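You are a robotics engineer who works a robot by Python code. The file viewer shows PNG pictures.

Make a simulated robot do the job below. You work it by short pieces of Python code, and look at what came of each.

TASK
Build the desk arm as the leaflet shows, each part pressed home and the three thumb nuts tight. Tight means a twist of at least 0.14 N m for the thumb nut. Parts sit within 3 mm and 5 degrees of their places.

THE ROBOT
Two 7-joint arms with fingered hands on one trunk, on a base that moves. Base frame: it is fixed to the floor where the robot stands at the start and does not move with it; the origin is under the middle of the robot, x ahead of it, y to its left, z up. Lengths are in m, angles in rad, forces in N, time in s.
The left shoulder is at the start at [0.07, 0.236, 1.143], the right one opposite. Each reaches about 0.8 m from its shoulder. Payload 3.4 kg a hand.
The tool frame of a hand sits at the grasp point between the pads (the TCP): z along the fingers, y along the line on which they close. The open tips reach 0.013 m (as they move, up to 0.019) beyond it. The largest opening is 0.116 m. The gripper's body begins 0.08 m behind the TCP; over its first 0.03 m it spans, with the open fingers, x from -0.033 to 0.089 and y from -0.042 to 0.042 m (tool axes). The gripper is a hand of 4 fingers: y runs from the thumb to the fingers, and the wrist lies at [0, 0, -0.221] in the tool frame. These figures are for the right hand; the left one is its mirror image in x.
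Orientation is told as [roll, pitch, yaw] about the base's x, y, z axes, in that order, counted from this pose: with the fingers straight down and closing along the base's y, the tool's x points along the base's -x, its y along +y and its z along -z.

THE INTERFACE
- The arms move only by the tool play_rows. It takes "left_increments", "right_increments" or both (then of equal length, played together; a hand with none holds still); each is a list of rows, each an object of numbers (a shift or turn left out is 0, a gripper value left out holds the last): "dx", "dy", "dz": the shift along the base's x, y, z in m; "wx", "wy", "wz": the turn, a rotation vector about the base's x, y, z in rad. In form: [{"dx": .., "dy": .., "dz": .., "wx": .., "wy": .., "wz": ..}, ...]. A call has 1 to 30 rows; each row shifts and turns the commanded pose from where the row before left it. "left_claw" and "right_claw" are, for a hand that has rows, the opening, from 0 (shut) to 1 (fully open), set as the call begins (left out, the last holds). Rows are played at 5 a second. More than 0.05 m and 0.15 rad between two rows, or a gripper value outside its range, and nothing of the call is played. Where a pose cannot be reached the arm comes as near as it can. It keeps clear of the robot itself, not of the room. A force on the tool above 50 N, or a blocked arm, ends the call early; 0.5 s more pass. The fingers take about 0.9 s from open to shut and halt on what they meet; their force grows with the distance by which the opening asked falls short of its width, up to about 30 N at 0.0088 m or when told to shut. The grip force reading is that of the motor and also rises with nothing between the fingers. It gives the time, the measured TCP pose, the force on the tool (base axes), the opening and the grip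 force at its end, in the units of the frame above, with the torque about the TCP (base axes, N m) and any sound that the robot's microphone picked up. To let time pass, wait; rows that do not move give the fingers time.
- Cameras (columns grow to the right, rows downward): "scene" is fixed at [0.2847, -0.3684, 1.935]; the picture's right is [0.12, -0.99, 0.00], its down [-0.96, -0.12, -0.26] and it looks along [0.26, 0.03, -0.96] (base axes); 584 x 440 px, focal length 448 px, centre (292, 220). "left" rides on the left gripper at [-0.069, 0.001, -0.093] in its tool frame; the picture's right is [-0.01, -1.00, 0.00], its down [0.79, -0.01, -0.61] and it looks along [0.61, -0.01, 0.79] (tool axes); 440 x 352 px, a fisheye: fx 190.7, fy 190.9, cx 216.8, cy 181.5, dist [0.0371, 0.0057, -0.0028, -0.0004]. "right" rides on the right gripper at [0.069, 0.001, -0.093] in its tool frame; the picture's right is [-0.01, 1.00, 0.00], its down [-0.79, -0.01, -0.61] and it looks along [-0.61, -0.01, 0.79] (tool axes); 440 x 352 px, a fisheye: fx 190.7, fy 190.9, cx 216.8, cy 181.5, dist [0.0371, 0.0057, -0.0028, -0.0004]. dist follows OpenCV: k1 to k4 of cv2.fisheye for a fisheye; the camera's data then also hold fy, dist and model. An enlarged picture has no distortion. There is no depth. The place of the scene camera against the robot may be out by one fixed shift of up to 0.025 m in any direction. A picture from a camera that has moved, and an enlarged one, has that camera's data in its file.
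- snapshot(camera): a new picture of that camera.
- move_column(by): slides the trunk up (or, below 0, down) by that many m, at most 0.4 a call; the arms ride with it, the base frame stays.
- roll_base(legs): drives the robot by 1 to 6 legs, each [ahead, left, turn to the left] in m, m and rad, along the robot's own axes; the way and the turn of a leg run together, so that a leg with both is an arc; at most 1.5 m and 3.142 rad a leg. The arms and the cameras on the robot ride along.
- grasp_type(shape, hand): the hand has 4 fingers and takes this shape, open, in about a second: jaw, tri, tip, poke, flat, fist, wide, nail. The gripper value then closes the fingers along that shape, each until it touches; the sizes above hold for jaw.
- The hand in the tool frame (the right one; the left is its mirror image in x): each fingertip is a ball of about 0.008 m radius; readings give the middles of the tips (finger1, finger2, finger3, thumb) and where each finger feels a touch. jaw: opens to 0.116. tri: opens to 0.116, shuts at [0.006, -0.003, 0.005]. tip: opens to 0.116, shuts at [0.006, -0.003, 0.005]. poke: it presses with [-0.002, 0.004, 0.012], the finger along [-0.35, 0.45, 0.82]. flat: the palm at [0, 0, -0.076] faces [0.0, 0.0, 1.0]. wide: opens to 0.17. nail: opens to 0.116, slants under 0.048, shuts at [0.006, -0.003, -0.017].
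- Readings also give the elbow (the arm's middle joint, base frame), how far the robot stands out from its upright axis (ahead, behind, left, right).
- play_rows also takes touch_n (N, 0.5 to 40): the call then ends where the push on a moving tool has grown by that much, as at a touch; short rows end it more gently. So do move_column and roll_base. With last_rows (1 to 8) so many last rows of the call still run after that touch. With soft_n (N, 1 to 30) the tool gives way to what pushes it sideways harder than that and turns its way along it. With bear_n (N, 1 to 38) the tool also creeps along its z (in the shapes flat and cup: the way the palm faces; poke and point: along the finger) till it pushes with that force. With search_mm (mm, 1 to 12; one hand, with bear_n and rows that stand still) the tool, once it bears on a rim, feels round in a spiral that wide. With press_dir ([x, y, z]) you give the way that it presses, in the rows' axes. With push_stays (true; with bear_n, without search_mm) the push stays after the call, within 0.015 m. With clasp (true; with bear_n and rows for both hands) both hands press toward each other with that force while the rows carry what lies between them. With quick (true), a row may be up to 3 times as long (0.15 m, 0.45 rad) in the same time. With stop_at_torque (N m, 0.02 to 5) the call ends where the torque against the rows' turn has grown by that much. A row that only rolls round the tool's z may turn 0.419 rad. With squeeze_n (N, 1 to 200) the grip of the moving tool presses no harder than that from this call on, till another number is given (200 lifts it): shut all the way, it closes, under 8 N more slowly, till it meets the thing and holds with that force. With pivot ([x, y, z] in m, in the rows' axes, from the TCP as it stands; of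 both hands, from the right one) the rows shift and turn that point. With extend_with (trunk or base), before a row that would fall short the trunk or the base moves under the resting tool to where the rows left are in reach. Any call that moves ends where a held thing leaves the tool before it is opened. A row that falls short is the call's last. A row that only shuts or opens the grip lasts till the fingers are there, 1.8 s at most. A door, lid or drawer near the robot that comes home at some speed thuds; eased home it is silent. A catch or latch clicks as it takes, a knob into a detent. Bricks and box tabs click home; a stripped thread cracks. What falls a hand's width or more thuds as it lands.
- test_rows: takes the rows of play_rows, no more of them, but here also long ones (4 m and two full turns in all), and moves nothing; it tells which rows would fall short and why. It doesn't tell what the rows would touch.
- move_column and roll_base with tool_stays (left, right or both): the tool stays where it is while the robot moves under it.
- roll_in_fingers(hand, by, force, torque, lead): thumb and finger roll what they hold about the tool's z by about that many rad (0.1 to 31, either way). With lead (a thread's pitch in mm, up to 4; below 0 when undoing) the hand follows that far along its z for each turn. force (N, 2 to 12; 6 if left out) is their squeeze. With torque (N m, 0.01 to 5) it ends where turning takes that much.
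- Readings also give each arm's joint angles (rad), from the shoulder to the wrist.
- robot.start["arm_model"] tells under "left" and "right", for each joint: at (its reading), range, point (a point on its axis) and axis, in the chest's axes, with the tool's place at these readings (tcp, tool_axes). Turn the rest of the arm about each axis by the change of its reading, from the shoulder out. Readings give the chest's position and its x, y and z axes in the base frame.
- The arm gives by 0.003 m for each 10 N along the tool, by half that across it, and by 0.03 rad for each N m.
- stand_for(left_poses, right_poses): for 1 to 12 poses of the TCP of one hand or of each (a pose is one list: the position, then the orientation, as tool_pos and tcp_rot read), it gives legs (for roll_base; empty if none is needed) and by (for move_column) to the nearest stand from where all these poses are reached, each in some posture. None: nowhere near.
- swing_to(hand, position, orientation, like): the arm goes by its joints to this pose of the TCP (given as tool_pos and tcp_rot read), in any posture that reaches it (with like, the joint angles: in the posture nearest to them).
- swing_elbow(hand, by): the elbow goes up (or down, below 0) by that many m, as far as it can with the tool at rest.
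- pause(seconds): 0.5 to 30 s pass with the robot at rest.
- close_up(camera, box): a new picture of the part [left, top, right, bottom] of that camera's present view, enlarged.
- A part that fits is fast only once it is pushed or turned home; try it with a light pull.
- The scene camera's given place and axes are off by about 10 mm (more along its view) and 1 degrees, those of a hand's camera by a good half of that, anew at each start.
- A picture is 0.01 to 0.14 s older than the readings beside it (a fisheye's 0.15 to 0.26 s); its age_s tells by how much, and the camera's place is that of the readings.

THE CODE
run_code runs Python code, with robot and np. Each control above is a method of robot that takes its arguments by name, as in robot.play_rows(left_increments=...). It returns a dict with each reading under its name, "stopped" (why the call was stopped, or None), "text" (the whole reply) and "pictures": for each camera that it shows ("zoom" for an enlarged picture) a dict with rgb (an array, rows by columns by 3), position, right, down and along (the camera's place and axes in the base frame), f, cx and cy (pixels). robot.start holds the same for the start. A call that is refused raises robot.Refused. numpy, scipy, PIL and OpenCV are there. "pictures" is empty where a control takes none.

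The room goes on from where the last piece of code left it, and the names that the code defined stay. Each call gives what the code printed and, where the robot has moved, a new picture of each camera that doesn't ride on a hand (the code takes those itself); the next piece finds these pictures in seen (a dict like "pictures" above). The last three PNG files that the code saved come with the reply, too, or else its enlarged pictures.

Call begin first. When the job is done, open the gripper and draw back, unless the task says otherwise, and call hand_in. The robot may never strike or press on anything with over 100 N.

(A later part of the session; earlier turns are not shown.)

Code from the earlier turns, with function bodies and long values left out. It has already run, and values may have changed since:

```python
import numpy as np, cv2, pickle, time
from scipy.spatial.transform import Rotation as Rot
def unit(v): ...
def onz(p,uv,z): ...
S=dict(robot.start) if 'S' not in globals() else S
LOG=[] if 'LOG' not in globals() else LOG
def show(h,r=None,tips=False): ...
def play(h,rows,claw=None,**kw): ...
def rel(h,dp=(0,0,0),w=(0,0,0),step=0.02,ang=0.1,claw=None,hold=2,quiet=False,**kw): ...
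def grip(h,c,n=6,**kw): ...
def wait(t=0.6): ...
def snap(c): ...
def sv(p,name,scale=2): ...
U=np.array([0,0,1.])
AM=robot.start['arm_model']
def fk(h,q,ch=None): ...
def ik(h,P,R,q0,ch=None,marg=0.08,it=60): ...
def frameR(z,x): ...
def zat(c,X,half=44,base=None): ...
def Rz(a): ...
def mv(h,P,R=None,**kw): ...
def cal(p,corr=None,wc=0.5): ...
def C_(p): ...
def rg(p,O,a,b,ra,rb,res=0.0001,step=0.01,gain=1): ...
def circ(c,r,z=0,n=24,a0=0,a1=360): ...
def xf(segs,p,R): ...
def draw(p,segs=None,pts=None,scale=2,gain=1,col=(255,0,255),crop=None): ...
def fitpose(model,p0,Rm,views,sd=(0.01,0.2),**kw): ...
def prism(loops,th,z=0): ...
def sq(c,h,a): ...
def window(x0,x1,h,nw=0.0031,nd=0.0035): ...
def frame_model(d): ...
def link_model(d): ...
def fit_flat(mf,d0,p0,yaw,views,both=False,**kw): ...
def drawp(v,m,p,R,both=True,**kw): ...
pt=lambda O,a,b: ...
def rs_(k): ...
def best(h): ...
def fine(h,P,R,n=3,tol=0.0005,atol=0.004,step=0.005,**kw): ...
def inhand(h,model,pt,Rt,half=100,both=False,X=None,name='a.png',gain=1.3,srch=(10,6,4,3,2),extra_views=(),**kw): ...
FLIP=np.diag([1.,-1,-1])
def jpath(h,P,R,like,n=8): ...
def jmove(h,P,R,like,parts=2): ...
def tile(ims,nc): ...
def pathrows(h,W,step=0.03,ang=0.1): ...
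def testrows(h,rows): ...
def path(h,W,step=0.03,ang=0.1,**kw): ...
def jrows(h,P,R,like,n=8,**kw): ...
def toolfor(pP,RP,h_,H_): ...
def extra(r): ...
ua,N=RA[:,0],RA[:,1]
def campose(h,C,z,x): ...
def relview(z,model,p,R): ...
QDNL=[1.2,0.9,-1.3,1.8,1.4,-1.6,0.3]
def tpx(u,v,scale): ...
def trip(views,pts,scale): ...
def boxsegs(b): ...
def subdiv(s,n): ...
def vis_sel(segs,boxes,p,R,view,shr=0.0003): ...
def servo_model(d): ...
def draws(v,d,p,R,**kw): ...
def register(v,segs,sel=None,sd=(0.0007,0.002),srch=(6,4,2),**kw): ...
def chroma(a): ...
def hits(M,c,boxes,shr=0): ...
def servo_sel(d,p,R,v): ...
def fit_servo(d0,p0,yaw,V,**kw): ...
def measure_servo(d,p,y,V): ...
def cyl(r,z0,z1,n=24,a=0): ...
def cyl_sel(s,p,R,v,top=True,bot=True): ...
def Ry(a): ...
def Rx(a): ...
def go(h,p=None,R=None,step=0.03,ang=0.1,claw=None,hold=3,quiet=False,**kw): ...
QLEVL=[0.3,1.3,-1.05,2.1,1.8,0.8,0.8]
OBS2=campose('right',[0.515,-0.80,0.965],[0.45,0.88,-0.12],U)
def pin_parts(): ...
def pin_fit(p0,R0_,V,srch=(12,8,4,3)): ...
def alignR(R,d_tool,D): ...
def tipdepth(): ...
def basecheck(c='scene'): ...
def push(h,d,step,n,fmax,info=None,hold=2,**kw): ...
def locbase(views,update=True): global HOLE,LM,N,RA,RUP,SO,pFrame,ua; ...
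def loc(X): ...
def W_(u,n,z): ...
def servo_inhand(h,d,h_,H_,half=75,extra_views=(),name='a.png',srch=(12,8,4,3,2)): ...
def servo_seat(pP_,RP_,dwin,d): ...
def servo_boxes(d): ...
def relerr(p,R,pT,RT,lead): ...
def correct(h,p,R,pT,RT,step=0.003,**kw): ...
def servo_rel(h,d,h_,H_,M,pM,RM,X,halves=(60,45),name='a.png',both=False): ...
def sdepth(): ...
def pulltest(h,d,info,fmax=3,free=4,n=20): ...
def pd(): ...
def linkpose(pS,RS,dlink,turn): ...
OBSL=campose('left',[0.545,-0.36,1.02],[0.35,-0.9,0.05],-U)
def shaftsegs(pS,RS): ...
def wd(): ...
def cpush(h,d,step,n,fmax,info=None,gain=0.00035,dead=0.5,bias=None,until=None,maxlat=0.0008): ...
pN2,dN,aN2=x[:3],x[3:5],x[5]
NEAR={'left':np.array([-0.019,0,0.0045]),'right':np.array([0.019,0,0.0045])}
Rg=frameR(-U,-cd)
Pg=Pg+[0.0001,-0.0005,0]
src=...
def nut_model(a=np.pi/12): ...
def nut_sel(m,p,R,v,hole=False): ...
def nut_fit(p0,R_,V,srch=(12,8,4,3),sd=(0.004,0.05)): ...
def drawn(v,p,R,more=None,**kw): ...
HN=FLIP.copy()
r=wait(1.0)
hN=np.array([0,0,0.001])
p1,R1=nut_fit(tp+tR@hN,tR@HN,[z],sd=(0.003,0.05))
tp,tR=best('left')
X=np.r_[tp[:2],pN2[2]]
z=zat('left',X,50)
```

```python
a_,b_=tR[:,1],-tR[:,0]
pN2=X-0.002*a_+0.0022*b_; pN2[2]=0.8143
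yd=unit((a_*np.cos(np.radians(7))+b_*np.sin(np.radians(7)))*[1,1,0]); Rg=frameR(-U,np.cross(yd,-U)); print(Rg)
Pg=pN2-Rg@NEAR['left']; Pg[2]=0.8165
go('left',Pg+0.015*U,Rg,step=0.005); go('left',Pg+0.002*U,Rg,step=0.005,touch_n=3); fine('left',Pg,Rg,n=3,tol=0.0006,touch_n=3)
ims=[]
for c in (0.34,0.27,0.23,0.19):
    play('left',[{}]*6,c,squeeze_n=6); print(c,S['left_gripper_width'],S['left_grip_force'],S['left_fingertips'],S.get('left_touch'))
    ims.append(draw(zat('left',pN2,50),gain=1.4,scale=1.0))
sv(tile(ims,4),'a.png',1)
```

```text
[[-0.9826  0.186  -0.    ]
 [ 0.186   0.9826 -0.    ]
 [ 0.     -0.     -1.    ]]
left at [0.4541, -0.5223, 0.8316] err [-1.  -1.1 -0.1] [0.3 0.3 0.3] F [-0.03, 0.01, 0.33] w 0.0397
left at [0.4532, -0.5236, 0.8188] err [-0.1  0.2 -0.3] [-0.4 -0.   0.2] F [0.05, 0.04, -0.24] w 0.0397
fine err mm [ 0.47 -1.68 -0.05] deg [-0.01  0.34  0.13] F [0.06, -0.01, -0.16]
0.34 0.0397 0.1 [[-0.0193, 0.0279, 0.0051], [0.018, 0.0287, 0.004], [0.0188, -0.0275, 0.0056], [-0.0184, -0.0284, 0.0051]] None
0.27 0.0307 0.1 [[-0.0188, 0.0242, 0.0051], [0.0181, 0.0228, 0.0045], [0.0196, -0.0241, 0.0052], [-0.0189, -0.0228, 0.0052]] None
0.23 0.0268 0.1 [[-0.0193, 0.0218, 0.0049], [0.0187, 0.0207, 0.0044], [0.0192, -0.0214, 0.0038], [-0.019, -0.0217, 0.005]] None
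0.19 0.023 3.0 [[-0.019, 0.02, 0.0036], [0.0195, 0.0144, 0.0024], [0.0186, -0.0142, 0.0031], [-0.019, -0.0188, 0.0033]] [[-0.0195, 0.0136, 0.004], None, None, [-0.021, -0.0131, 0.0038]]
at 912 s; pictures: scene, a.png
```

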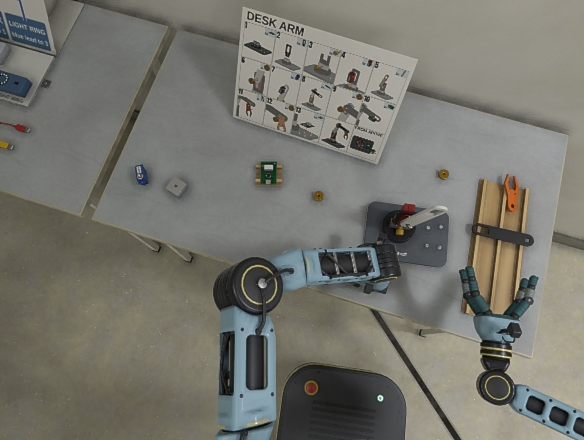

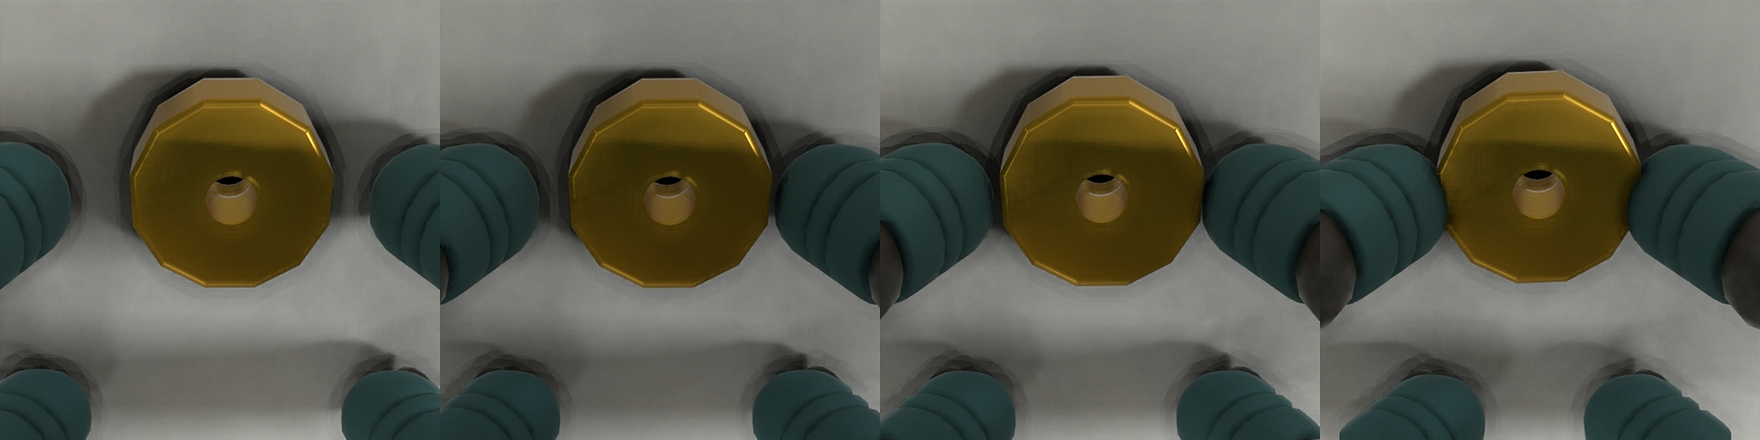

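```python
ims=[]
for sq_ in (6,10,15,22):
    play('left',[{}]*7,0.0,squeeze_n=sq_); print(sq_,S['left_gripper_width'],S['left_grip_force'],S['left_fingertips'],S.get('left_touch'),S['left_mean force'])
    ims.append(draw(zat('left',pN2,50),gain=1.4,scale=1.0))
    if abs(S['left_fingertips'][0][1]-S['left_fingertips'][3][1])<0.03: break
sv(tile(ims,4),'a.png',1)
```

```text
6 0.0205 3.4 [[-0.0192, 0.0206, 0.0053], [0.0195, 0.0144, 0.0024], [0.0186, -0.0142, 0.0031], [-0.0189, -0.0191, 0.0051]] [[-0.02, 0.0135, 0.005], None, None, [-0.0205, -0.013, 0.005]] [0.02, -0.15, 0.22]
10 0.0207 4.7 [[-0.019, 0.0196, 0.0045], [0.0191, 0.0118, 0.0021], [0.0192, -0.0122, 0.002], [-0.0189, -0.0191, 0.0051]] [[-0.0213, 0.0134, 0.0047], None, None, [-0.0214, -0.0129, 0.0044]] [0.02, -0.07, 0.04]
15 0.0186 6.9 [[-0.0191, 0.019, 0.0037], [0.0195, 0.0074, 0.001], [0.0187, -0.0076, 0.0013], [-0.0187, -0.0178, 0.0044]] [[-0.0216, 0.0137, 0.0045], None, None, [-0.0209, -0.0135, 0.0052]] [-0.02, 0.02, -0.03]
22 0.0174 10.5 [[-0.0188, 0.0197, 0.0048], [0.0191, 0.0063, 0.0011], [0.0187, -0.0057, 0.0006], [-0.0195, -0.0173, 0.0042]] [[-0.021, 0.014, 0.0051], None, None, [-0.0195, -0.0118, 0.0043]] [0.0, 0.07, 0.0]
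at 918 s; pictures: scene, a.png
```

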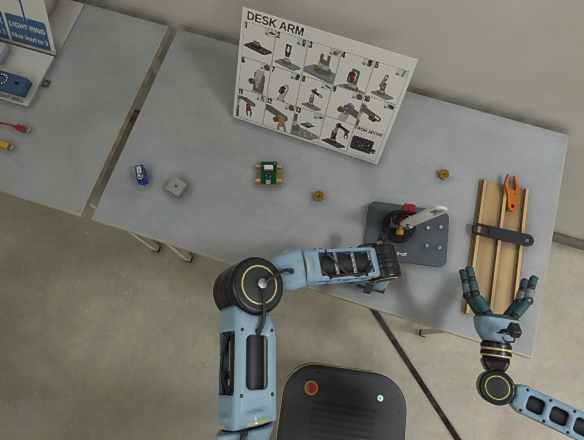

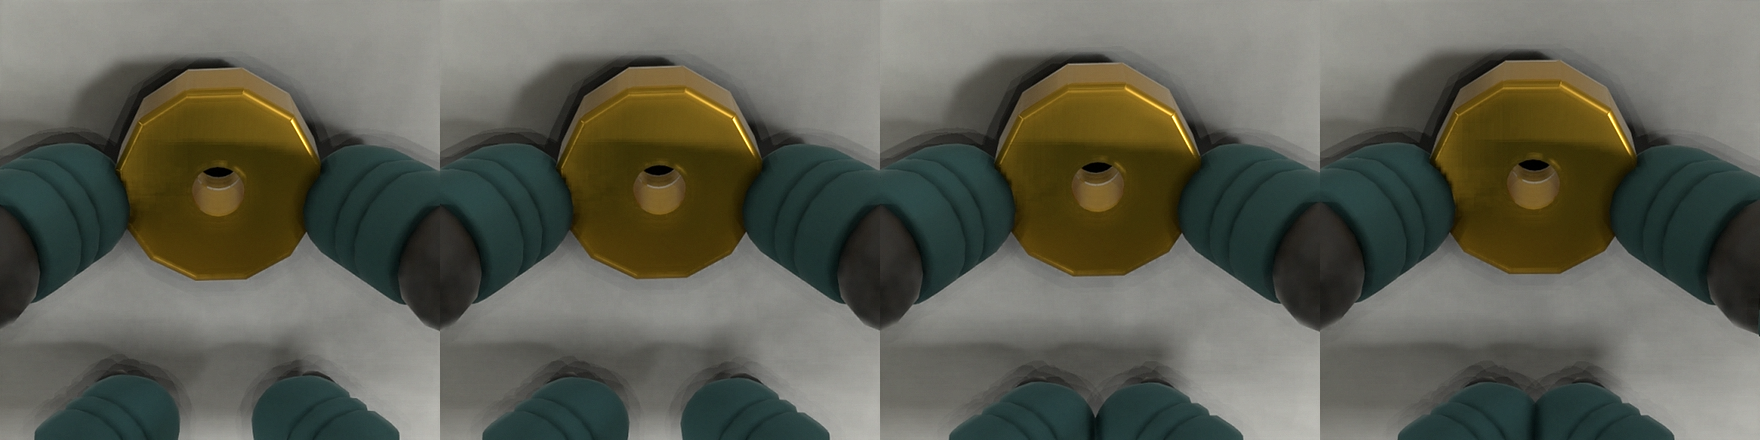

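```python
import os
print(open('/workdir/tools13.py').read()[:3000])
show('left',None,True); show('right',None,True)
print(S['left_joint angles'],S['right_joint angles'])
sv(snap('scene'),'a.png',2); sv(snap('left'),'b.png',2); sv(snap('right'),'c.png',2)
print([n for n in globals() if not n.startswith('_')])
```

```text
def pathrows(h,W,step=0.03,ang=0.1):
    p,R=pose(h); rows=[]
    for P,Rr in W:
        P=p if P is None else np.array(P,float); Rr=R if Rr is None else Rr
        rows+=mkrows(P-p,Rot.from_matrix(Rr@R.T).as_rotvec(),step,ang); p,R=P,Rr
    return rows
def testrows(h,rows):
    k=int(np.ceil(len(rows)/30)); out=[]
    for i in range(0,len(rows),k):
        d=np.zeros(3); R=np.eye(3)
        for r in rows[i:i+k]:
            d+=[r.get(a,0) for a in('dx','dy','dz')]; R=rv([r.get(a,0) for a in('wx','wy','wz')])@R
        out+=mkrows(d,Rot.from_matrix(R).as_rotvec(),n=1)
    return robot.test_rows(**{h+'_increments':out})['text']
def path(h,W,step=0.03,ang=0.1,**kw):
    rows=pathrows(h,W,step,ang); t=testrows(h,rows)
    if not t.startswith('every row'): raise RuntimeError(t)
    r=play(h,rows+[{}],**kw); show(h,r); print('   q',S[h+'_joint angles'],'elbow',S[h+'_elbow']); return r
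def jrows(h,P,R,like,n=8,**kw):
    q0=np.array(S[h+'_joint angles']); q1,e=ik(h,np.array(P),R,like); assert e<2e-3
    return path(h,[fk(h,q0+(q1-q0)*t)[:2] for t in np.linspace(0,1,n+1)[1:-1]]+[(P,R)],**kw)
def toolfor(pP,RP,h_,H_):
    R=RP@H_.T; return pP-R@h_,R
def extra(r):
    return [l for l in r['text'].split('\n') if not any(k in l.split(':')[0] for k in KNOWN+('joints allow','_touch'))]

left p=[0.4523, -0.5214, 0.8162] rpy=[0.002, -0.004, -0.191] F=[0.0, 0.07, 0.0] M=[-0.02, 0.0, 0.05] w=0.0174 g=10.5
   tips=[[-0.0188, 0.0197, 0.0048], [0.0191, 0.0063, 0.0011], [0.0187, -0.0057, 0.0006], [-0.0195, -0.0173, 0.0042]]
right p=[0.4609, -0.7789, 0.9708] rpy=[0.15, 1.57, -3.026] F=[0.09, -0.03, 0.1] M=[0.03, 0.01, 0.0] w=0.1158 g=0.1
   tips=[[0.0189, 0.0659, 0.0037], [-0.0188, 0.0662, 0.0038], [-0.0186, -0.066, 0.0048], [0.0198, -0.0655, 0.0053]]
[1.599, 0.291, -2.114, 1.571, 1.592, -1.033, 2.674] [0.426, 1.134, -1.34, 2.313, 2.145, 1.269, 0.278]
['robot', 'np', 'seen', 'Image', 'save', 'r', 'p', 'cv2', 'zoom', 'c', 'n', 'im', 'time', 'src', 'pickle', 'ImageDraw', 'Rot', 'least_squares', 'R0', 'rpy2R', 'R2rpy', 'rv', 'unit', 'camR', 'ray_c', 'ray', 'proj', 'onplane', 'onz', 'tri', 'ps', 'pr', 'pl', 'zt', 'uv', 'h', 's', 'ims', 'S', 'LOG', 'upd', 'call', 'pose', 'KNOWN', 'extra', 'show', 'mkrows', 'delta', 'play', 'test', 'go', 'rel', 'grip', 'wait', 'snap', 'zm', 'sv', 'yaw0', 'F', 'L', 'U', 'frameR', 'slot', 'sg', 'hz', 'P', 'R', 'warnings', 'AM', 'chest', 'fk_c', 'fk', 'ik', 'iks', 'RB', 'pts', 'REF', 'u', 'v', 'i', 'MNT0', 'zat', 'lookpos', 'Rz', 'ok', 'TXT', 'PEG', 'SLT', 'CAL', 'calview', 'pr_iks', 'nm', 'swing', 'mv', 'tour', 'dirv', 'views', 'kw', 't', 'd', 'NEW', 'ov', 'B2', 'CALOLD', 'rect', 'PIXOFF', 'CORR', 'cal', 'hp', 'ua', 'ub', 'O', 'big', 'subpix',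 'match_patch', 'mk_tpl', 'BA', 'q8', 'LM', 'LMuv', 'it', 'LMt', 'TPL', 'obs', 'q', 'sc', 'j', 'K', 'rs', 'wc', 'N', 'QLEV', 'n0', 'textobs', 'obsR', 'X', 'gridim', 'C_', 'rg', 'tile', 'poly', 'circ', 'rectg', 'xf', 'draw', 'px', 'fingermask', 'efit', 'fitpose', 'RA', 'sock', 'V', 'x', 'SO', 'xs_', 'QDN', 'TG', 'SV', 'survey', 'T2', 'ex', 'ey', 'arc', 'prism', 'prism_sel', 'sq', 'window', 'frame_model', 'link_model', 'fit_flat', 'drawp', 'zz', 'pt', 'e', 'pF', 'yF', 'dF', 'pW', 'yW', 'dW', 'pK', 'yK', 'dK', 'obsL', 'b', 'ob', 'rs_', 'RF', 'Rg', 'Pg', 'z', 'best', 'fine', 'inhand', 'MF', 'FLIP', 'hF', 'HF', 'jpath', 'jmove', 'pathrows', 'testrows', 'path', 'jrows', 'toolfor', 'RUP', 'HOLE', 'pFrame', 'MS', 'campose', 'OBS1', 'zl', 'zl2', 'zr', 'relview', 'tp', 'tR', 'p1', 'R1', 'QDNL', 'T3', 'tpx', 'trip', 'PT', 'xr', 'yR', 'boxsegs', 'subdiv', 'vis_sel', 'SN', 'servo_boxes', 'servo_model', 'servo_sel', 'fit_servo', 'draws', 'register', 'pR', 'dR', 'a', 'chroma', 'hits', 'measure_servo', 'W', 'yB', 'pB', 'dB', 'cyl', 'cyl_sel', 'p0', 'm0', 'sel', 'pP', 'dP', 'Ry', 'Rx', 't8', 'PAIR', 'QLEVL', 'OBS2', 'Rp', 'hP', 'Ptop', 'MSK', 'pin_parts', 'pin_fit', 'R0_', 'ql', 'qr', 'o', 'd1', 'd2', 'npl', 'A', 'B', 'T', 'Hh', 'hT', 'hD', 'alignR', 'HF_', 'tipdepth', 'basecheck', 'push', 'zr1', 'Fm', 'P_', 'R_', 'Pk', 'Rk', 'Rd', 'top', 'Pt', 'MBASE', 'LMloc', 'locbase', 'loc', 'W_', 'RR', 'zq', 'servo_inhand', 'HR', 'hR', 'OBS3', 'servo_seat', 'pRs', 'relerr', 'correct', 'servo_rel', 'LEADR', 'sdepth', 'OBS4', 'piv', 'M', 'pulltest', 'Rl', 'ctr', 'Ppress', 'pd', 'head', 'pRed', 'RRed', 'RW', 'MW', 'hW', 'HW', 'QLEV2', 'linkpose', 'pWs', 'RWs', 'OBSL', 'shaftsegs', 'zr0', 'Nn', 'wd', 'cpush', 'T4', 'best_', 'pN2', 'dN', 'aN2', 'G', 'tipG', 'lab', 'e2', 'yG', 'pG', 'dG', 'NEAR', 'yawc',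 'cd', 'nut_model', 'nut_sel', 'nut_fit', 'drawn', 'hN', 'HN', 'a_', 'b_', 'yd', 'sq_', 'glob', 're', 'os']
at 918 s; pictures: a.png, b.png, c.png
```

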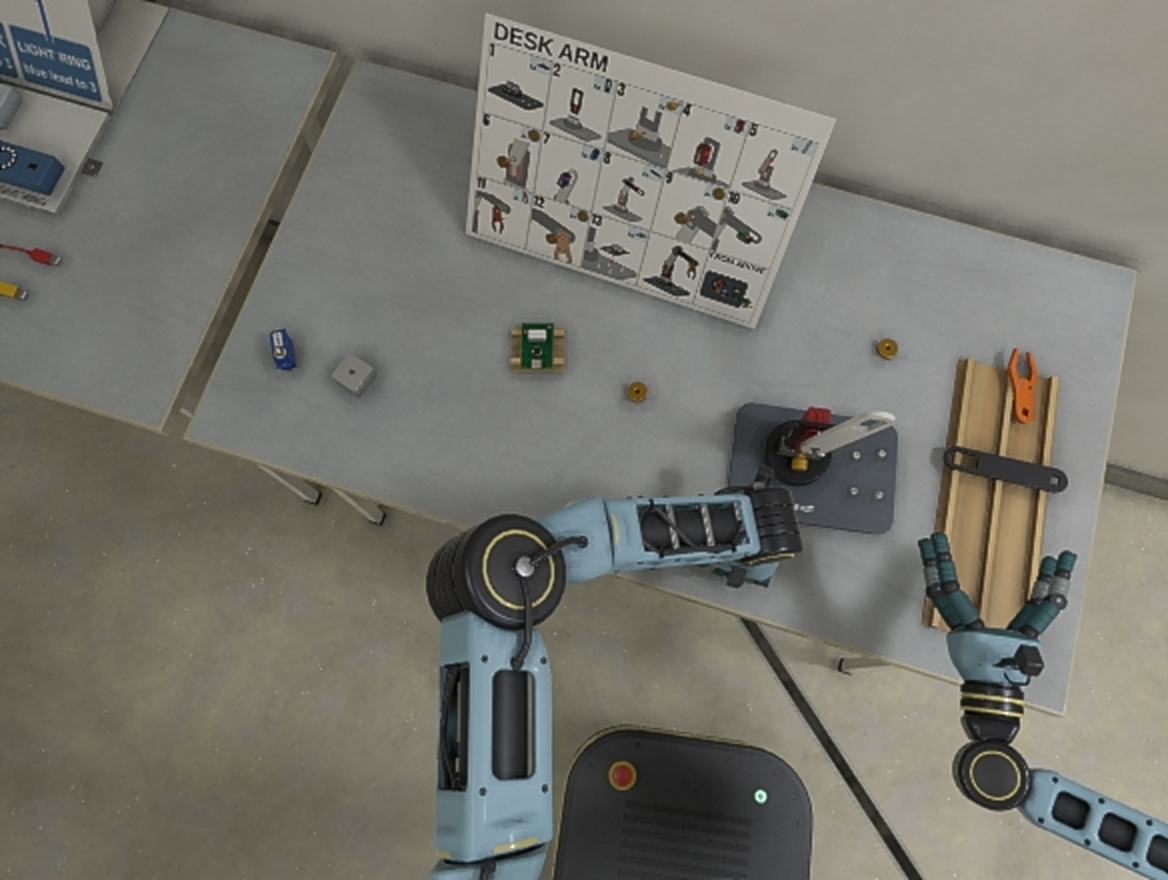

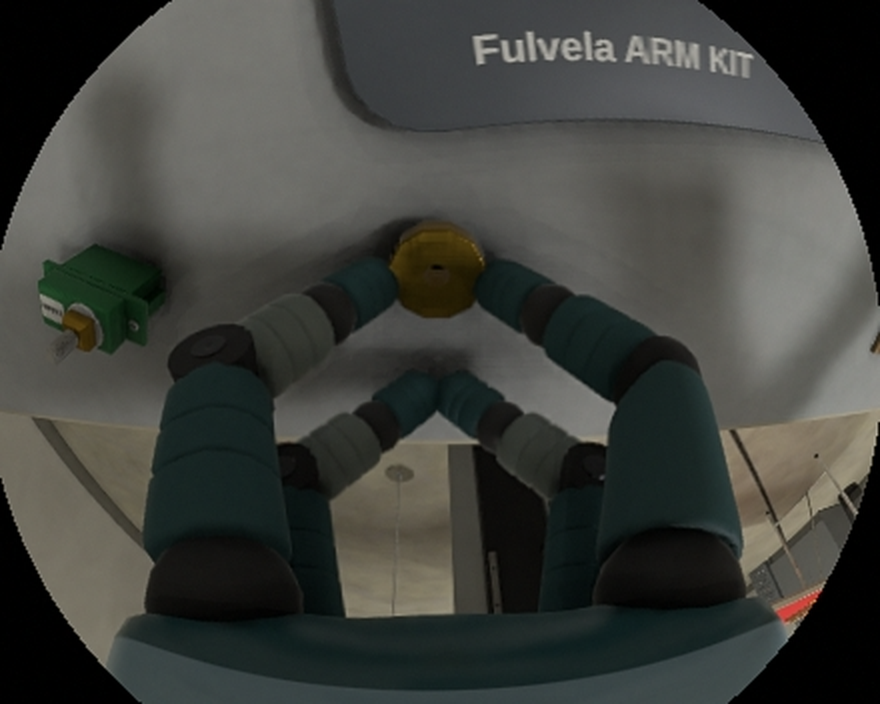

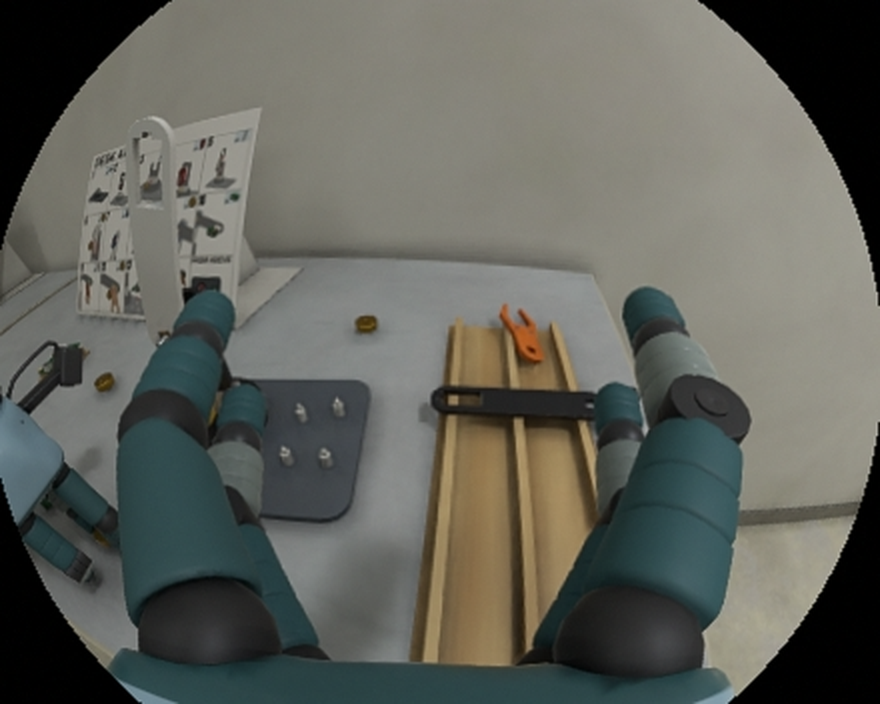

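```python
print(hN,HN)
r=rel('left',(0,0,0.04),step=0.008)
show('left',None,True)
tp,tR=best('left')
hN=np.array([-0.0215,0.001,0.002])
v=zat('left',tp+tR@hN,45); v2=zat('right',tp+tR@hN,30)
sv(tile([drawn(v,tp+tR@hN,tR@HN,gain=1.8),drawn(v2,tp+tR@hN,tR@HN,gain=1.8)],2),'a.png',1)
```

```text
[0.    0.    0.001] [[ 1.  0.  0.]
 [ 0. -1.  0.]
 [ 0.  0. -1.]]
left p=[0.4526, -0.5215, 0.8565] rpy=[0.002, -0.006, -0.191] F=[-0.39, 0.29, -0.16] M=[0.0, 0.01, 0.0] w=0.0174 g=10.0
left p=[0.4526, -0.5215, 0.8565] rpy=[0.002, -0.006, -0.191] F=[-0.39, 0.29, -0.16] M=[0.0, 0.01, 0.0] w=0.0174 g=10.0
   tips=[[-0.0188, 0.0197, 0.0048], [0.0191, 0.0063, 0.0011], [0.0187, -0.0057, 0.0006], [-0.0195, -0.0173, 0.0042]]
at 920 s; pictures: scene, a.png
```

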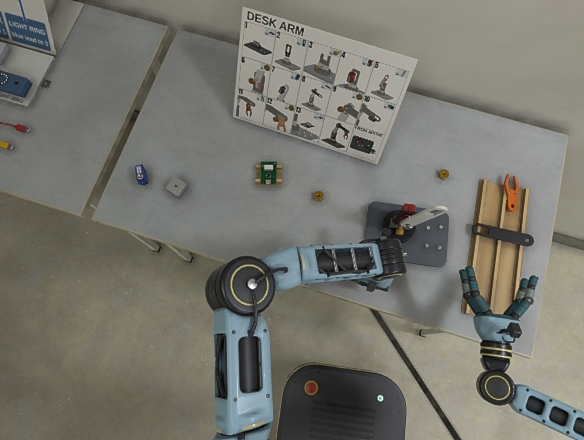

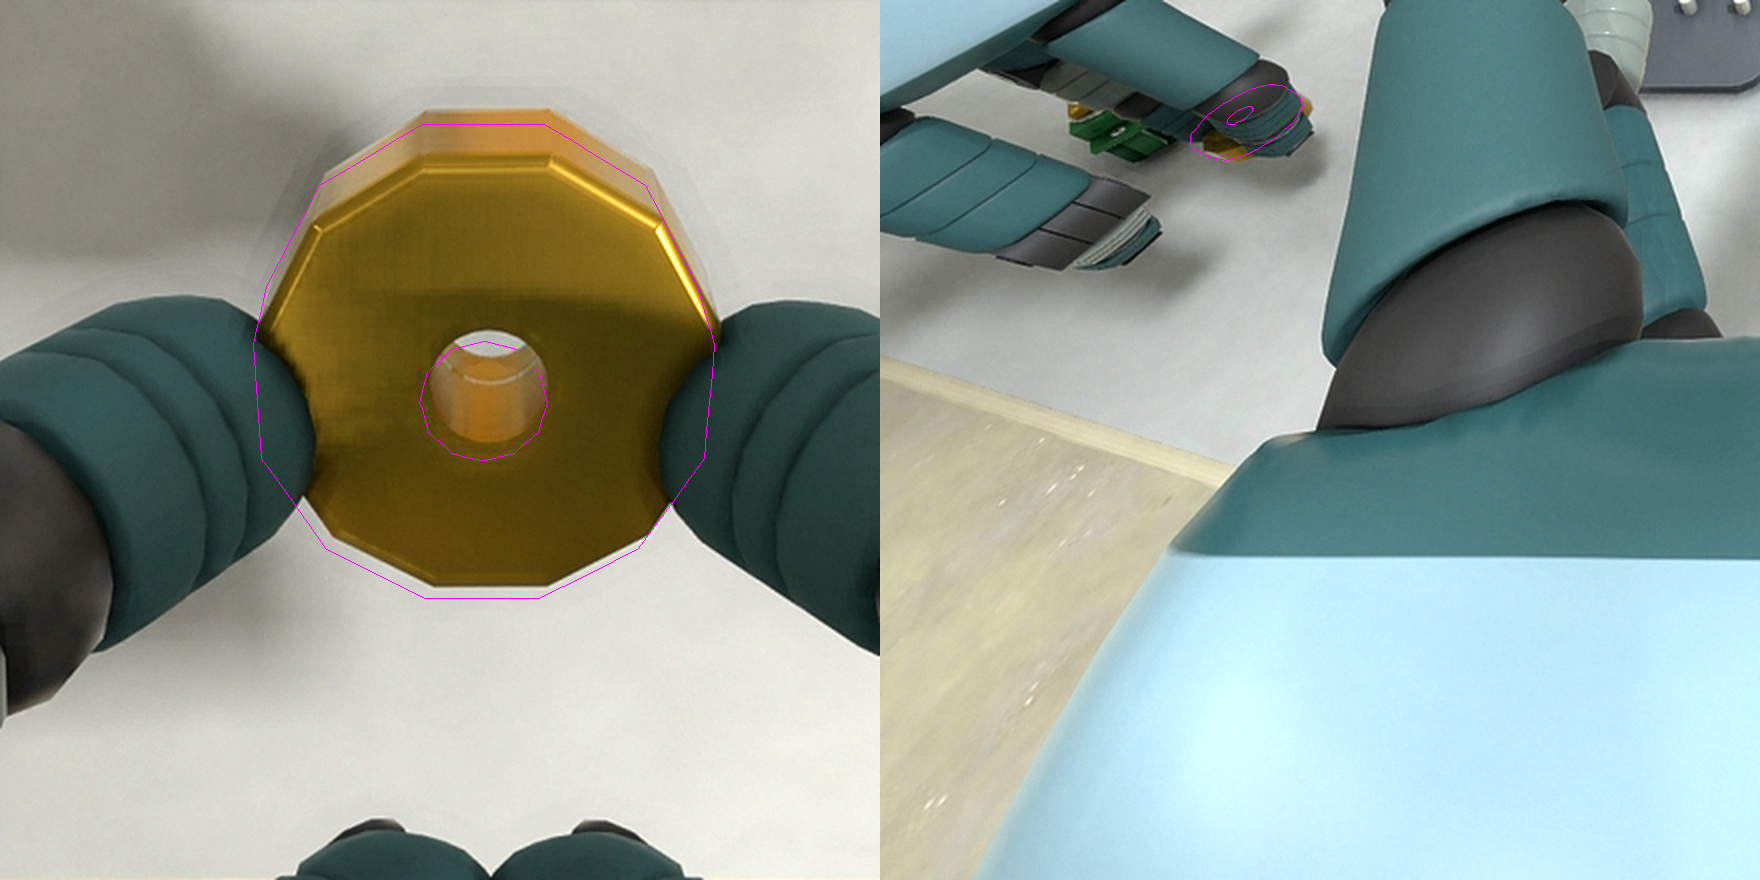

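```python
p1,R1=nut_fit(tp+tR@hN,tR@HN,[v],sd=(0.002,0.02),srch=(16,10,6,4))
print('nut in hand',(tR.T@(p1-tp)*1000).round(2),np.degrees(Rot.from_matrix(tR.T@R1@HN.T).as_rotvec()).round(1))
sv(drawn(v,p1,R1,gain=1.8),'a.png',1)
print('QLEVL',QLEVL,'QDNL',QDNL,'OBS2',OBS2,'OBSL',OBSL)
print(AM['left']['range'])
stud=W_(0.5,-30,76.5)
for a in (0,-45,-90,-135,-160,-180,45,90):
    R=frameR(N,-U)@Rz(np.radians(a)); P=stud-N*0.03-R@[-0.022,0,0.0155]
    like=np.array(QLEVL,float); like[6]-=np.radians(a)
    q,e=ik('left',P,R,like); print(a,q.round(2),round(e,4),fk('left',q)[2][3].round(2))
```

```text
efit n=53/252 med|r|=0.18px inl=0.75
nut in hand [-22.     0.61   2.76] [ 0.1 -0.  -0.1]
QLEVL [0.3, 1.3, -1.05, 2.1, 1.8, 0.8, 0.8] QDNL [1.2, 0.9, -1.3, 1.8, 1.4, -1.6, 0.3] OBS2 (array([ 0.5524, -0.7248,  0.8853]), array([[ 0.0549,  0.8903,  0.452 ],
       [ 0.1073, -0.4553,  0.8839],
       [ 0.9927,  0.    , -0.1205]])) OBSL (array([ 0.579 , -0.4502,  0.9559]), array([[ 0.0187,  0.932 ,  0.362 ],
       [-0.0482,  0.3624, -0.9308],
       [-0.9987,  0.    ,  0.0517]]))
[[-1.15192, 2.96706], [-0.40143, 2.56563], [-2.56563, 2.56563], [0.03491, 2.51327], [-2.86234, 2.86234], [-2.00713, 2.00713], [-3.00197, 3.00197]]
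0 [ 0.36  0.16 -1.24  1.52  1.93  1.18  0.08] 0.0 [ 0.18 -0.31  0.95]
-45 [ 0.37  0.12 -1.25  1.49  1.94  1.2   0.85] 0.0001 [ 0.19 -0.32  0.95]
-90 [ 0.39  0.11 -1.25  1.53  1.96  1.21  1.59] 0.0001 [ 0.19 -0.33  0.95]
-135 [ 0.4   0.14 -1.24  1.6   2.    1.22  2.32] 0.0001 [ 0.19 -0.32  0.95]
-160 [ 0.35  0.15 -1.19  1.64  1.98  1.19  2.72] 0.0 [ 0.18 -0.31  0.95]
-180 [-0.09 -0.14 -0.72  1.68  1.57  0.7   2.92] 0.0028 [ 0.07 -0.38  0.93]
45 [ 0.35  0.22 -1.23  1.59  1.95  1.18 -0.72] 0.0 [ 0.18 -0.29  0.95]
90 [ 0.36  0.26 -1.23  1.66  1.99  1.19 -1.55] 0.0 [ 0.18 -0.28  0.95]
at 920 s; pictures: a.png
```

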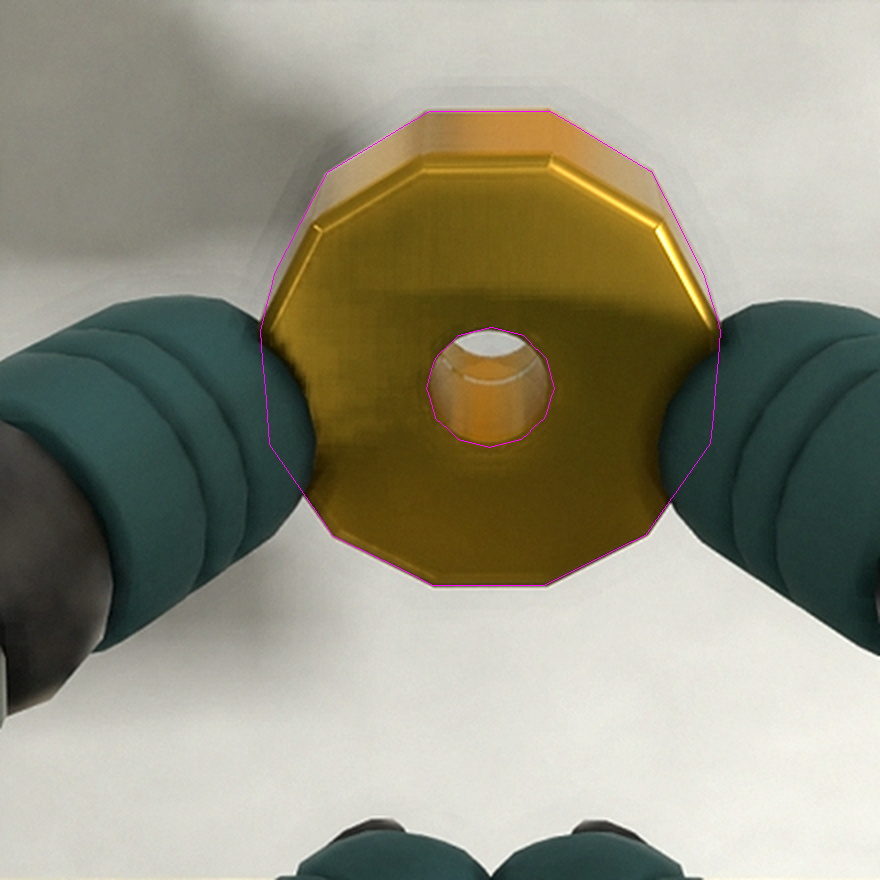

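```python
hN=tR.T@(p1-tp)
r=rel('left',(-0.01,0.05,0.06),step=0.02,quiet=True)
r=mv('left',[0.42,-0.33,0.97],None,step=0.03)
print(S['left_joint angles'])
RN0=frameR(N,-U)@Rz(np.radians(-155))
jpath('left',[0.50,-0.40,0.96],RN0,[0.35,0.15,-1.19,1.64,1.98,1.19,2.65]);
```

```text
left p=[0.4458, -0.486, 0.9026] rpy=[0.001, -0.01, -0.191] F=[0.5, -0.7, 0.3] M=[-0.01, 0.03, 0.01] w=0.0024 g=0.1
   stopped in row 5 (left hand): the held thing left the tool; the commanded pose is now the measured one
left at [0.4192, -0.3267, 0.9681] err [ 0.8 -3.3  1.9] [0. 0. 0.] F [0.0, 0.3, 0.15] w 0.0001
[2.051, 1.087, -2.136, 2.103, 1.684, -1.337, 2.346]
q1 [ 0.18  0.87 -1.    2.18  2.11  1.08  2.8 ] 3.1879690961437695e-05
  0.00 [ 0.418 -0.325  0.968] z [ 0.01 -0.01 -1.  ] wrist [ 0.41 -0.32  1.19] elbow [ 0.22 -0.1   1.25]
  0.12 [ 0.413 -0.417  0.944] z [ 0.02 -0.33 -0.94] wrist [ 0.41 -0.34  1.15] elbow [ 0.24 -0.1   1.22]
  0.25 [ 0.406 -0.499  0.945] z [ 0.03 -0.62 -0.78] wrist [ 0.4  -0.36  1.12] elbow [ 0.25 -0.11  1.19]
  0.38 [ 0.406 -0.561  0.967] z [ 0.1  -0.84 -0.54] wrist [ 0.38 -0.38  1.09] elbow [ 0.25 -0.11  1.16]
  0.50 [ 0.421 -0.593  0.997] z [ 0.25 -0.93 -0.26] wrist [ 0.37 -0.39  1.06] elbow [ 0.24 -0.12  1.12]
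  0.62 [ 0.449 -0.59   1.021] z [ 0.46 -0.89 -0.03] wrist [ 0.35 -0.39  1.03] elbow [ 0.22 -0.12  1.09]
  0.75 [ 0.482 -0.553  1.026] z [ 0.71 -0.7   0.1 ] wrist [ 0.33 -0.4   1.  ] elbow [ 0.2  -0.12  1.05]
  0.88 [ 0.505 -0.486  1.004] z [ 0.91 -0.4   0.1 ] wrist [ 0.3  -0.4   0.98] elbow [ 0.17 -0.13  1.03]
  1.00 [ 0.5  -0.4   0.96] z [ 1.   -0.03 -0.  ] wrist [ 0.28 -0.39  0.96] elbow [ 0.13 -0.13  1.01]
at 923 s; pictures: scene
```

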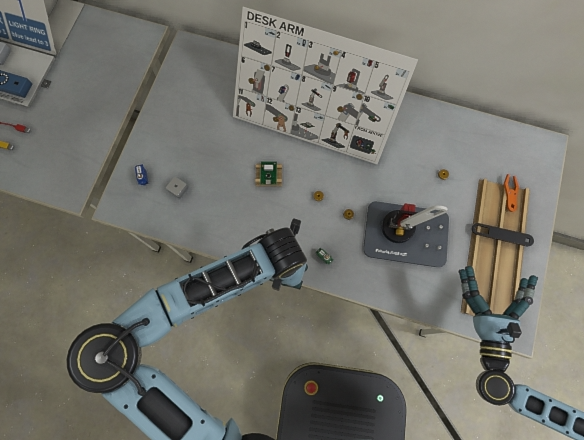

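```python
for i,(n,k,t) in list(enumerate(LOG))[-32:]:
    if t is None: continue
    ls=[l for l in t.split('\n') if l.startswith(('time','left_fingertips','left_touch','left_grip_force','left_tool_pos','left_shape')) or 'stopped' in l or 'heard' in l]
    print(i,n,k,' | '.join(ls))
b=snap('scene'); Xn=onz(cal(b),(348,214),0.81); print(Xn)
sv(tile([draw(zat('scene',Xn,48),gain=1.3,scale=1.3),draw(zat('left',Xn,40),gain=1.6,scale=1.5)],2),'a.png',1)
```

```text
4749, -0.527, 0.8401] | left_grip_force: 14.2 | left_shape: jaw | left_fingertips: [[-0.0191, 0.0053, 0.005], [0.0191, 0.0008, 0.0035], [0.0188, -0.0052, 0.0064], [-0.0203, -0.0022, 0.0018]]
563 play_rows {'touch_n': 2} time: 888.3 | left_tool_pos: [0.4708, -0.5248, 0.8226] | left_grip_force: 13.8 | left_shape: jaw | left_fingertips: [[-0.0191, 0.0053, 0.005], [0.0191, 0.0008, 0.0035], [0.0188, -0.0052, 0.0064], [-0.0203, -0.0022, 0.0018]]
564 play_rows {'touch_n': 4.0} time: 889.1 | left_tool_pos: [0.4695, -0.5233, 0.823] | left_grip_force: 14.2 | left_shape: jaw | left_fingertips: [[-0.0191, 0.0053, 0.005], [0.0191, 0.0008, 0.0035], [0.0188, -0.0052, 0.0064], [-0.0203, -0.0022, 0.0018]]
565 play_rows {'touch_n': 4.0} time: 889.9 | left_tool_pos: [0.4708, -0.523, 0.8215] | left_grip_force: 14.1 | left_shape: jaw | left_fingertips: [[-0.0191, 0.0053, 0.005], [0.0191, 0.0008, 0.0035], [0.0188, -0.0052, 0.0064], [-0.0203, -0.0022, 0.0018]]
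566 play_rows {'touch_n': 4.0} time: 890.7 | left_tool_pos: [0.4698, -0.5227, 0.82] | left_grip_force: 13.3 | left_shape: jaw | left_fingertips: [[-0.0191, 0.0053, 0.005], [0.0191, 0.0008, 0.0035], [0.0188, -0.0052, 0.0064], [-0.0203, -0.0022, 0.0018]]
567 play_rows {'touch_n': 4.0} time: 891.5 | left_tool_pos: [0.4703, -0.5236, 0.8203] | left_grip_force: 13.7 | left_shape: jaw | left_fingertips: [[-0.0191, 0.0053, 0.005], [0.0191, 0.0008, 0.0035], [0.0188, -0.0052, 0.0064], [-0.0203, -0.0022, 0.0018]]
568 play_rows {'touch_n': 4.0} time: 892.3 | left_tool_pos: [0.4709, -0.5234, 0.8185] | left_grip_force: 14.5 | left_shape: jaw | left_fingertips: [[-0.0191, 0.0053, 0.005], [0.0191, 0.0008, 0.0035], [0.0188, -0.0052, 0.0064], [-0.0203, -0.0022, 0.0018]]
569 play_rows {'touch_n': 4.0} time: 893.1 | left_tool_pos: [0.471, -0.5238, 0.8171] | left_grip_force: 14.1 | left_shape: jaw | left_fingertips: [[-0.0191, 0.0053, 0.005], [0.0191, 0.0008, 0.0035], [0.0188, -0.0052, 0.0064], [-0.0203, -0.0022, 0.0018]]
570 play_rows {'touch_n': 4.0} time: 893.9 | left_tool_pos: [0.4698, -0.5233, 0.8164] | left_grip_force: 14.5 | left_shape: jaw | left_fingertips: [[-0.0191, 0.0053, 0.005], [0.0191, 0.0008, 0.0035], [0.0188, -0.0052, 0.0064], [-0.0203, -0.0022, 0.0018]]
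571 play_rows {'touch_n': 4.0} time: 895.1 | left_tool_pos: [0.4711, -0.5242, 0.8156] | left_grip_force: 14.0 | left_shape: jaw | left_fingertips: [[-0.0191, 0.0053, 0.005], [0.0191, 0.0008, 0.0035], [0.0188, -0.0052, 0.0064], [-0.0203, -0.0022, 0.0018]]
572 play_rows {'touch_n': 4.0} time: 896.2 | left_tool_pos: [0.471, -0.5243, 0.8153] | left_grip_force: 19.9 | left_shape: jaw | left_fingertips: [[-0.0191, 0.0053, 0.005], [0.0191, 0.0008, 0.0035], [0.0188, -0.0052, 0.0064], [-0.0188, -0.002, 0.0022]]
573 play_rows {'left_claw': 0.34} time: 898.0 | left_tool_pos: [0.4705, -0.5236, 0.8143] | left_grip_force: 0.0 | left_shape: jaw | left_fingertips: [[-0.0183, 0.0282, 0.0054], [0.018, 0.0287, 0.004], [0.0188, -0.0275, 0.0056], [-0.0184, -0.0284, 0.0051]] | left_touch: [[-0.0192, 0.0311, 0.0138], -, -, -]
574 play_rows {} time: 899.7 | left_tool_pos: [0.47, -0.5234, 0.8356] | left_grip_force: 0.1 | left_shape: jaw | left_fingertips: [[-0.0193, 0.0279, 0.0051], [0.018, 0.0287, 0.004], [0.0188, -0.0275, 0.0056], [-0.0184, -0.0284, 0.0051]]
575 play_rows {} time: 901.1 | left_tool_pos: [0.4541, -0.5223, 0.8316] | left_grip_force: 0.2 | left_shape: jaw | left_fingertips: [[-0.0193, 0.0279, 0.0051], [0.018, 0.0287, 0.004], [0.0188, -0.0275, 0.0056], [-0.0184, -0.0284, 0.0051]]
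576 play_rows {'touch_n': 3} time: 902.5 | left_tool_pos: [0.4532, -0.5236, 0.8188] | left_grip_force: 0.0 | left_shape: jaw | left_fingertips: [[-0.0193, 0.0279, 0.0051], [0.018, 0.0287, 0.004], [0.0188, -0.0275, 0.0056], [-0.0184, -0.0284, 0.0051]]
577 play_rows {'touch_n': 3} time: 903.5 | left_tool_pos: [0.4532, -0.5228, 0.8163] | left_grip_force: 0.0 | left_shape: jaw | left_fingertips: [[-0.0193, 0.0279, 0.0051], [0.018, 0.0287, 0.004], [0.0188, -0.0275, 0.0056], [-0.0184, -0.0284, 0.0051]]
578 play_rows {'touch_n': 3} time: 904.5 | left_tool_pos: [0.4531, -0.5227, 0.8158] | left_grip_force: 0.1 | left_shape: jaw | left_fingertips: [[-0.0193, 0.0279, 0.0051], [0.018, 0.0287, 0.004], [0.0188, -0.0275, 0.0056], [-0.0184, -0.0284, 0.0051]]
579 play_rows {'touch_n': 3} time: 905.5 | left_tool_pos: [0.4524, -0.5214, 0.8162] | left_grip_force: 0.0 | left_shape: jaw | left_fingertips: [[-0.0193, 0.0279, 0.0051], [0.018, 0.0287, 0.004], [0.0188, -0.0275, 0.0056], [-0.0184, -0.0284, 0.0051]]
580 play_rows {'left_claw': 0.34, 'squeeze_n': 6} time: 906.8 | left_tool_pos: [0.4524, -0.5214, 0.8162] | left_grip_force: 0.1 | left_shape: jaw | left_fingertips: [[-0.0193, 0.0279, 0.0051], [0.018, 0.0287, 0.004], [0.0188, -0.0275, 0.0056], [-0.0184, -0.0284, 0.0051]]
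581 play_rows {'left_claw': 0.27, 'squeeze_n': 6} time: 908.6 | left_tool_pos: [0.4524, -0.5214, 0.8162] | left_grip_force: 0.1 | left_shape: jaw | left_fingertips: [[-0.0188, 0.0242, 0.0051], [0.0181, 0.0228, 0.0045], [0.0196, -0.0241, 0.0052], [-0.0189, -0.0228, 0.0052]]
582 play_rows {'left_claw': 0.23, 'squeeze_n': 6} time: 910.0 | left_tool_pos: [0.4523, -0.5214, 0.8162] | left_grip_force: 0.1 | left_shape: jaw | left_fingertips: [[-0.0193, 0.0218, 0.0049], [0.0187, 0.0207, 0.0044], [0.0192, -0.0214, 0.0038], [-0.019, -0.0217, 0.005]]
583 play_rows {'left_claw': 0.19, 'squeeze_n': 6} time: 912.0 | left_tool_pos: [0.4524, -0.5214, 0.8161] | left_grip_force: 3.0 | left_shape: jaw | left_fingertips: [[-0.019, 0.02, 0.0036], [0.0195, 0.0144, 0.0024], [0.0186, -0.0142, 0.0031], [-0.019, -0.0188, 0.0033]] | left_touch: [[-0.0195, 0.0136, 0.004], -, -, [-0.021, -0.0131, 0.0038]]
584 play_rows {'left_claw': 0.0, 'squeeze_n': 6} time: 913.6 | left_tool_pos: [0.4523, -0.5215, 0.8163] | left_grip_force: 3.4 | left_shape: jaw | left_fingertips: [[-0.0192, 0.0206, 0.0053], [0.0195, 0.0144, 0.0024], [0.0186, -0.0142, 0.0031], [-0.0189, -0.0191, 0.0051]] | left_touch: [[-0.02, 0.0135, 0.005], -, -, [-0.0205, -0.013, 0.005]]
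585 play_rows {'left_claw': 0.0, 'squeeze_n': 10} time: 915.1 | left_tool_pos: [0.4523, -0.5214, 0.8161] | left_grip_force: 4.7 | left_shape: jaw | left_fingertips: [[-0.019, 0.0196, 0.0045], [0.0191, 0.0118, 0.0021], [0.0192, -0.0122, 0.002], [-0.0189, -0.0191, 0.0051]] | left_touch: [[-0.0213, 0.0134, 0.0047], -, -, [-0.0214, -0.0129, 0.0044]]
586 play_rows {'left_claw': 0.0, 'squeeze_n': 15} time: 916.6 | left_tool_pos: [0.4524, -0.5214, 0.8161] | left_grip_force: 6.9 | left_shape: jaw | left_fingertips: [[-0.0191, 0.019, 0.0037], [0.0195, 0.0074, 0.001], [0.0187, -0.0076, 0.0013], [-0.0187, -0.0178, 0.0044]] | left_touch: [[-0.0216, 0.0137, 0.0045], -, -, [-0.0209, -0.0135, 0.0052]]
587 play_rows {'left_claw': 0.0, 'squeeze_n': 22} time: 918.3 | left_tool_pos: [0.4523, -0.5214, 0.8162] | left_grip_force: 10.5 | left_shape: jaw | left_fingertips: [[-0.0188, 0.0197, 0.0048], [0.0191, 0.0063, 0.0011], [0.0187, -0.0057, 0.0006], [-0.0195, -0.0173, 0.0042]] | left_touch: [[-0.021, 0.014, 0.0051], -, -, [-0.0195, -0.0118, 0.0043]]
588 play_rows {} time: 919.9 | left_tool_pos: [0.4526, -0.5215, 0.8565] | left_grip_force: 10.0 | left_shape: jaw | left_fingertips: [[-0.0188, 0.0197, 0.0048], [0.0191, 0.0063, 0.0011], [0.0187, -0.0057, 0.0006], [-0.0195, -0.0173, 0.0042]] | left_touch: [[-0.0204, 0.0144, 0.0048], -, -, [-0.0202, -0.0119, 0.0048]]
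589 play_rows {} time: 921.2 | left_tool_pos: [0.4458, -0.486, 0.9026] | left_grip_force: 0.1 | left_shape: jaw | left_fingertips: [[-0.0189, 0.0074, 0.0038], [0.0185, 0.0084, 0.0033], [0.0194, -0.0078, 0.0038], [-0.0183, -0.0094, 0.0035]] | stopped in row 5 (left hand): the held thing left the tool; the commanded pose is now the measured one
590 play_rows {} time: 923.4 | left_tool_pos: [0.4192, -0.3267, 0.9681] | left_grip_force: 22.0 | left_shape: jaw | left_fingertips: [[-0.0187, 0.0052, 0.0035], [0.0193, 0.0041, 0.0038], [0.0188, -0.005, 0.0035], [-0.0186, -0.0053, 0.0038]]
[ 0.6165 -0.4666  0.81  ]
at 923 s; pictures: a.png
```

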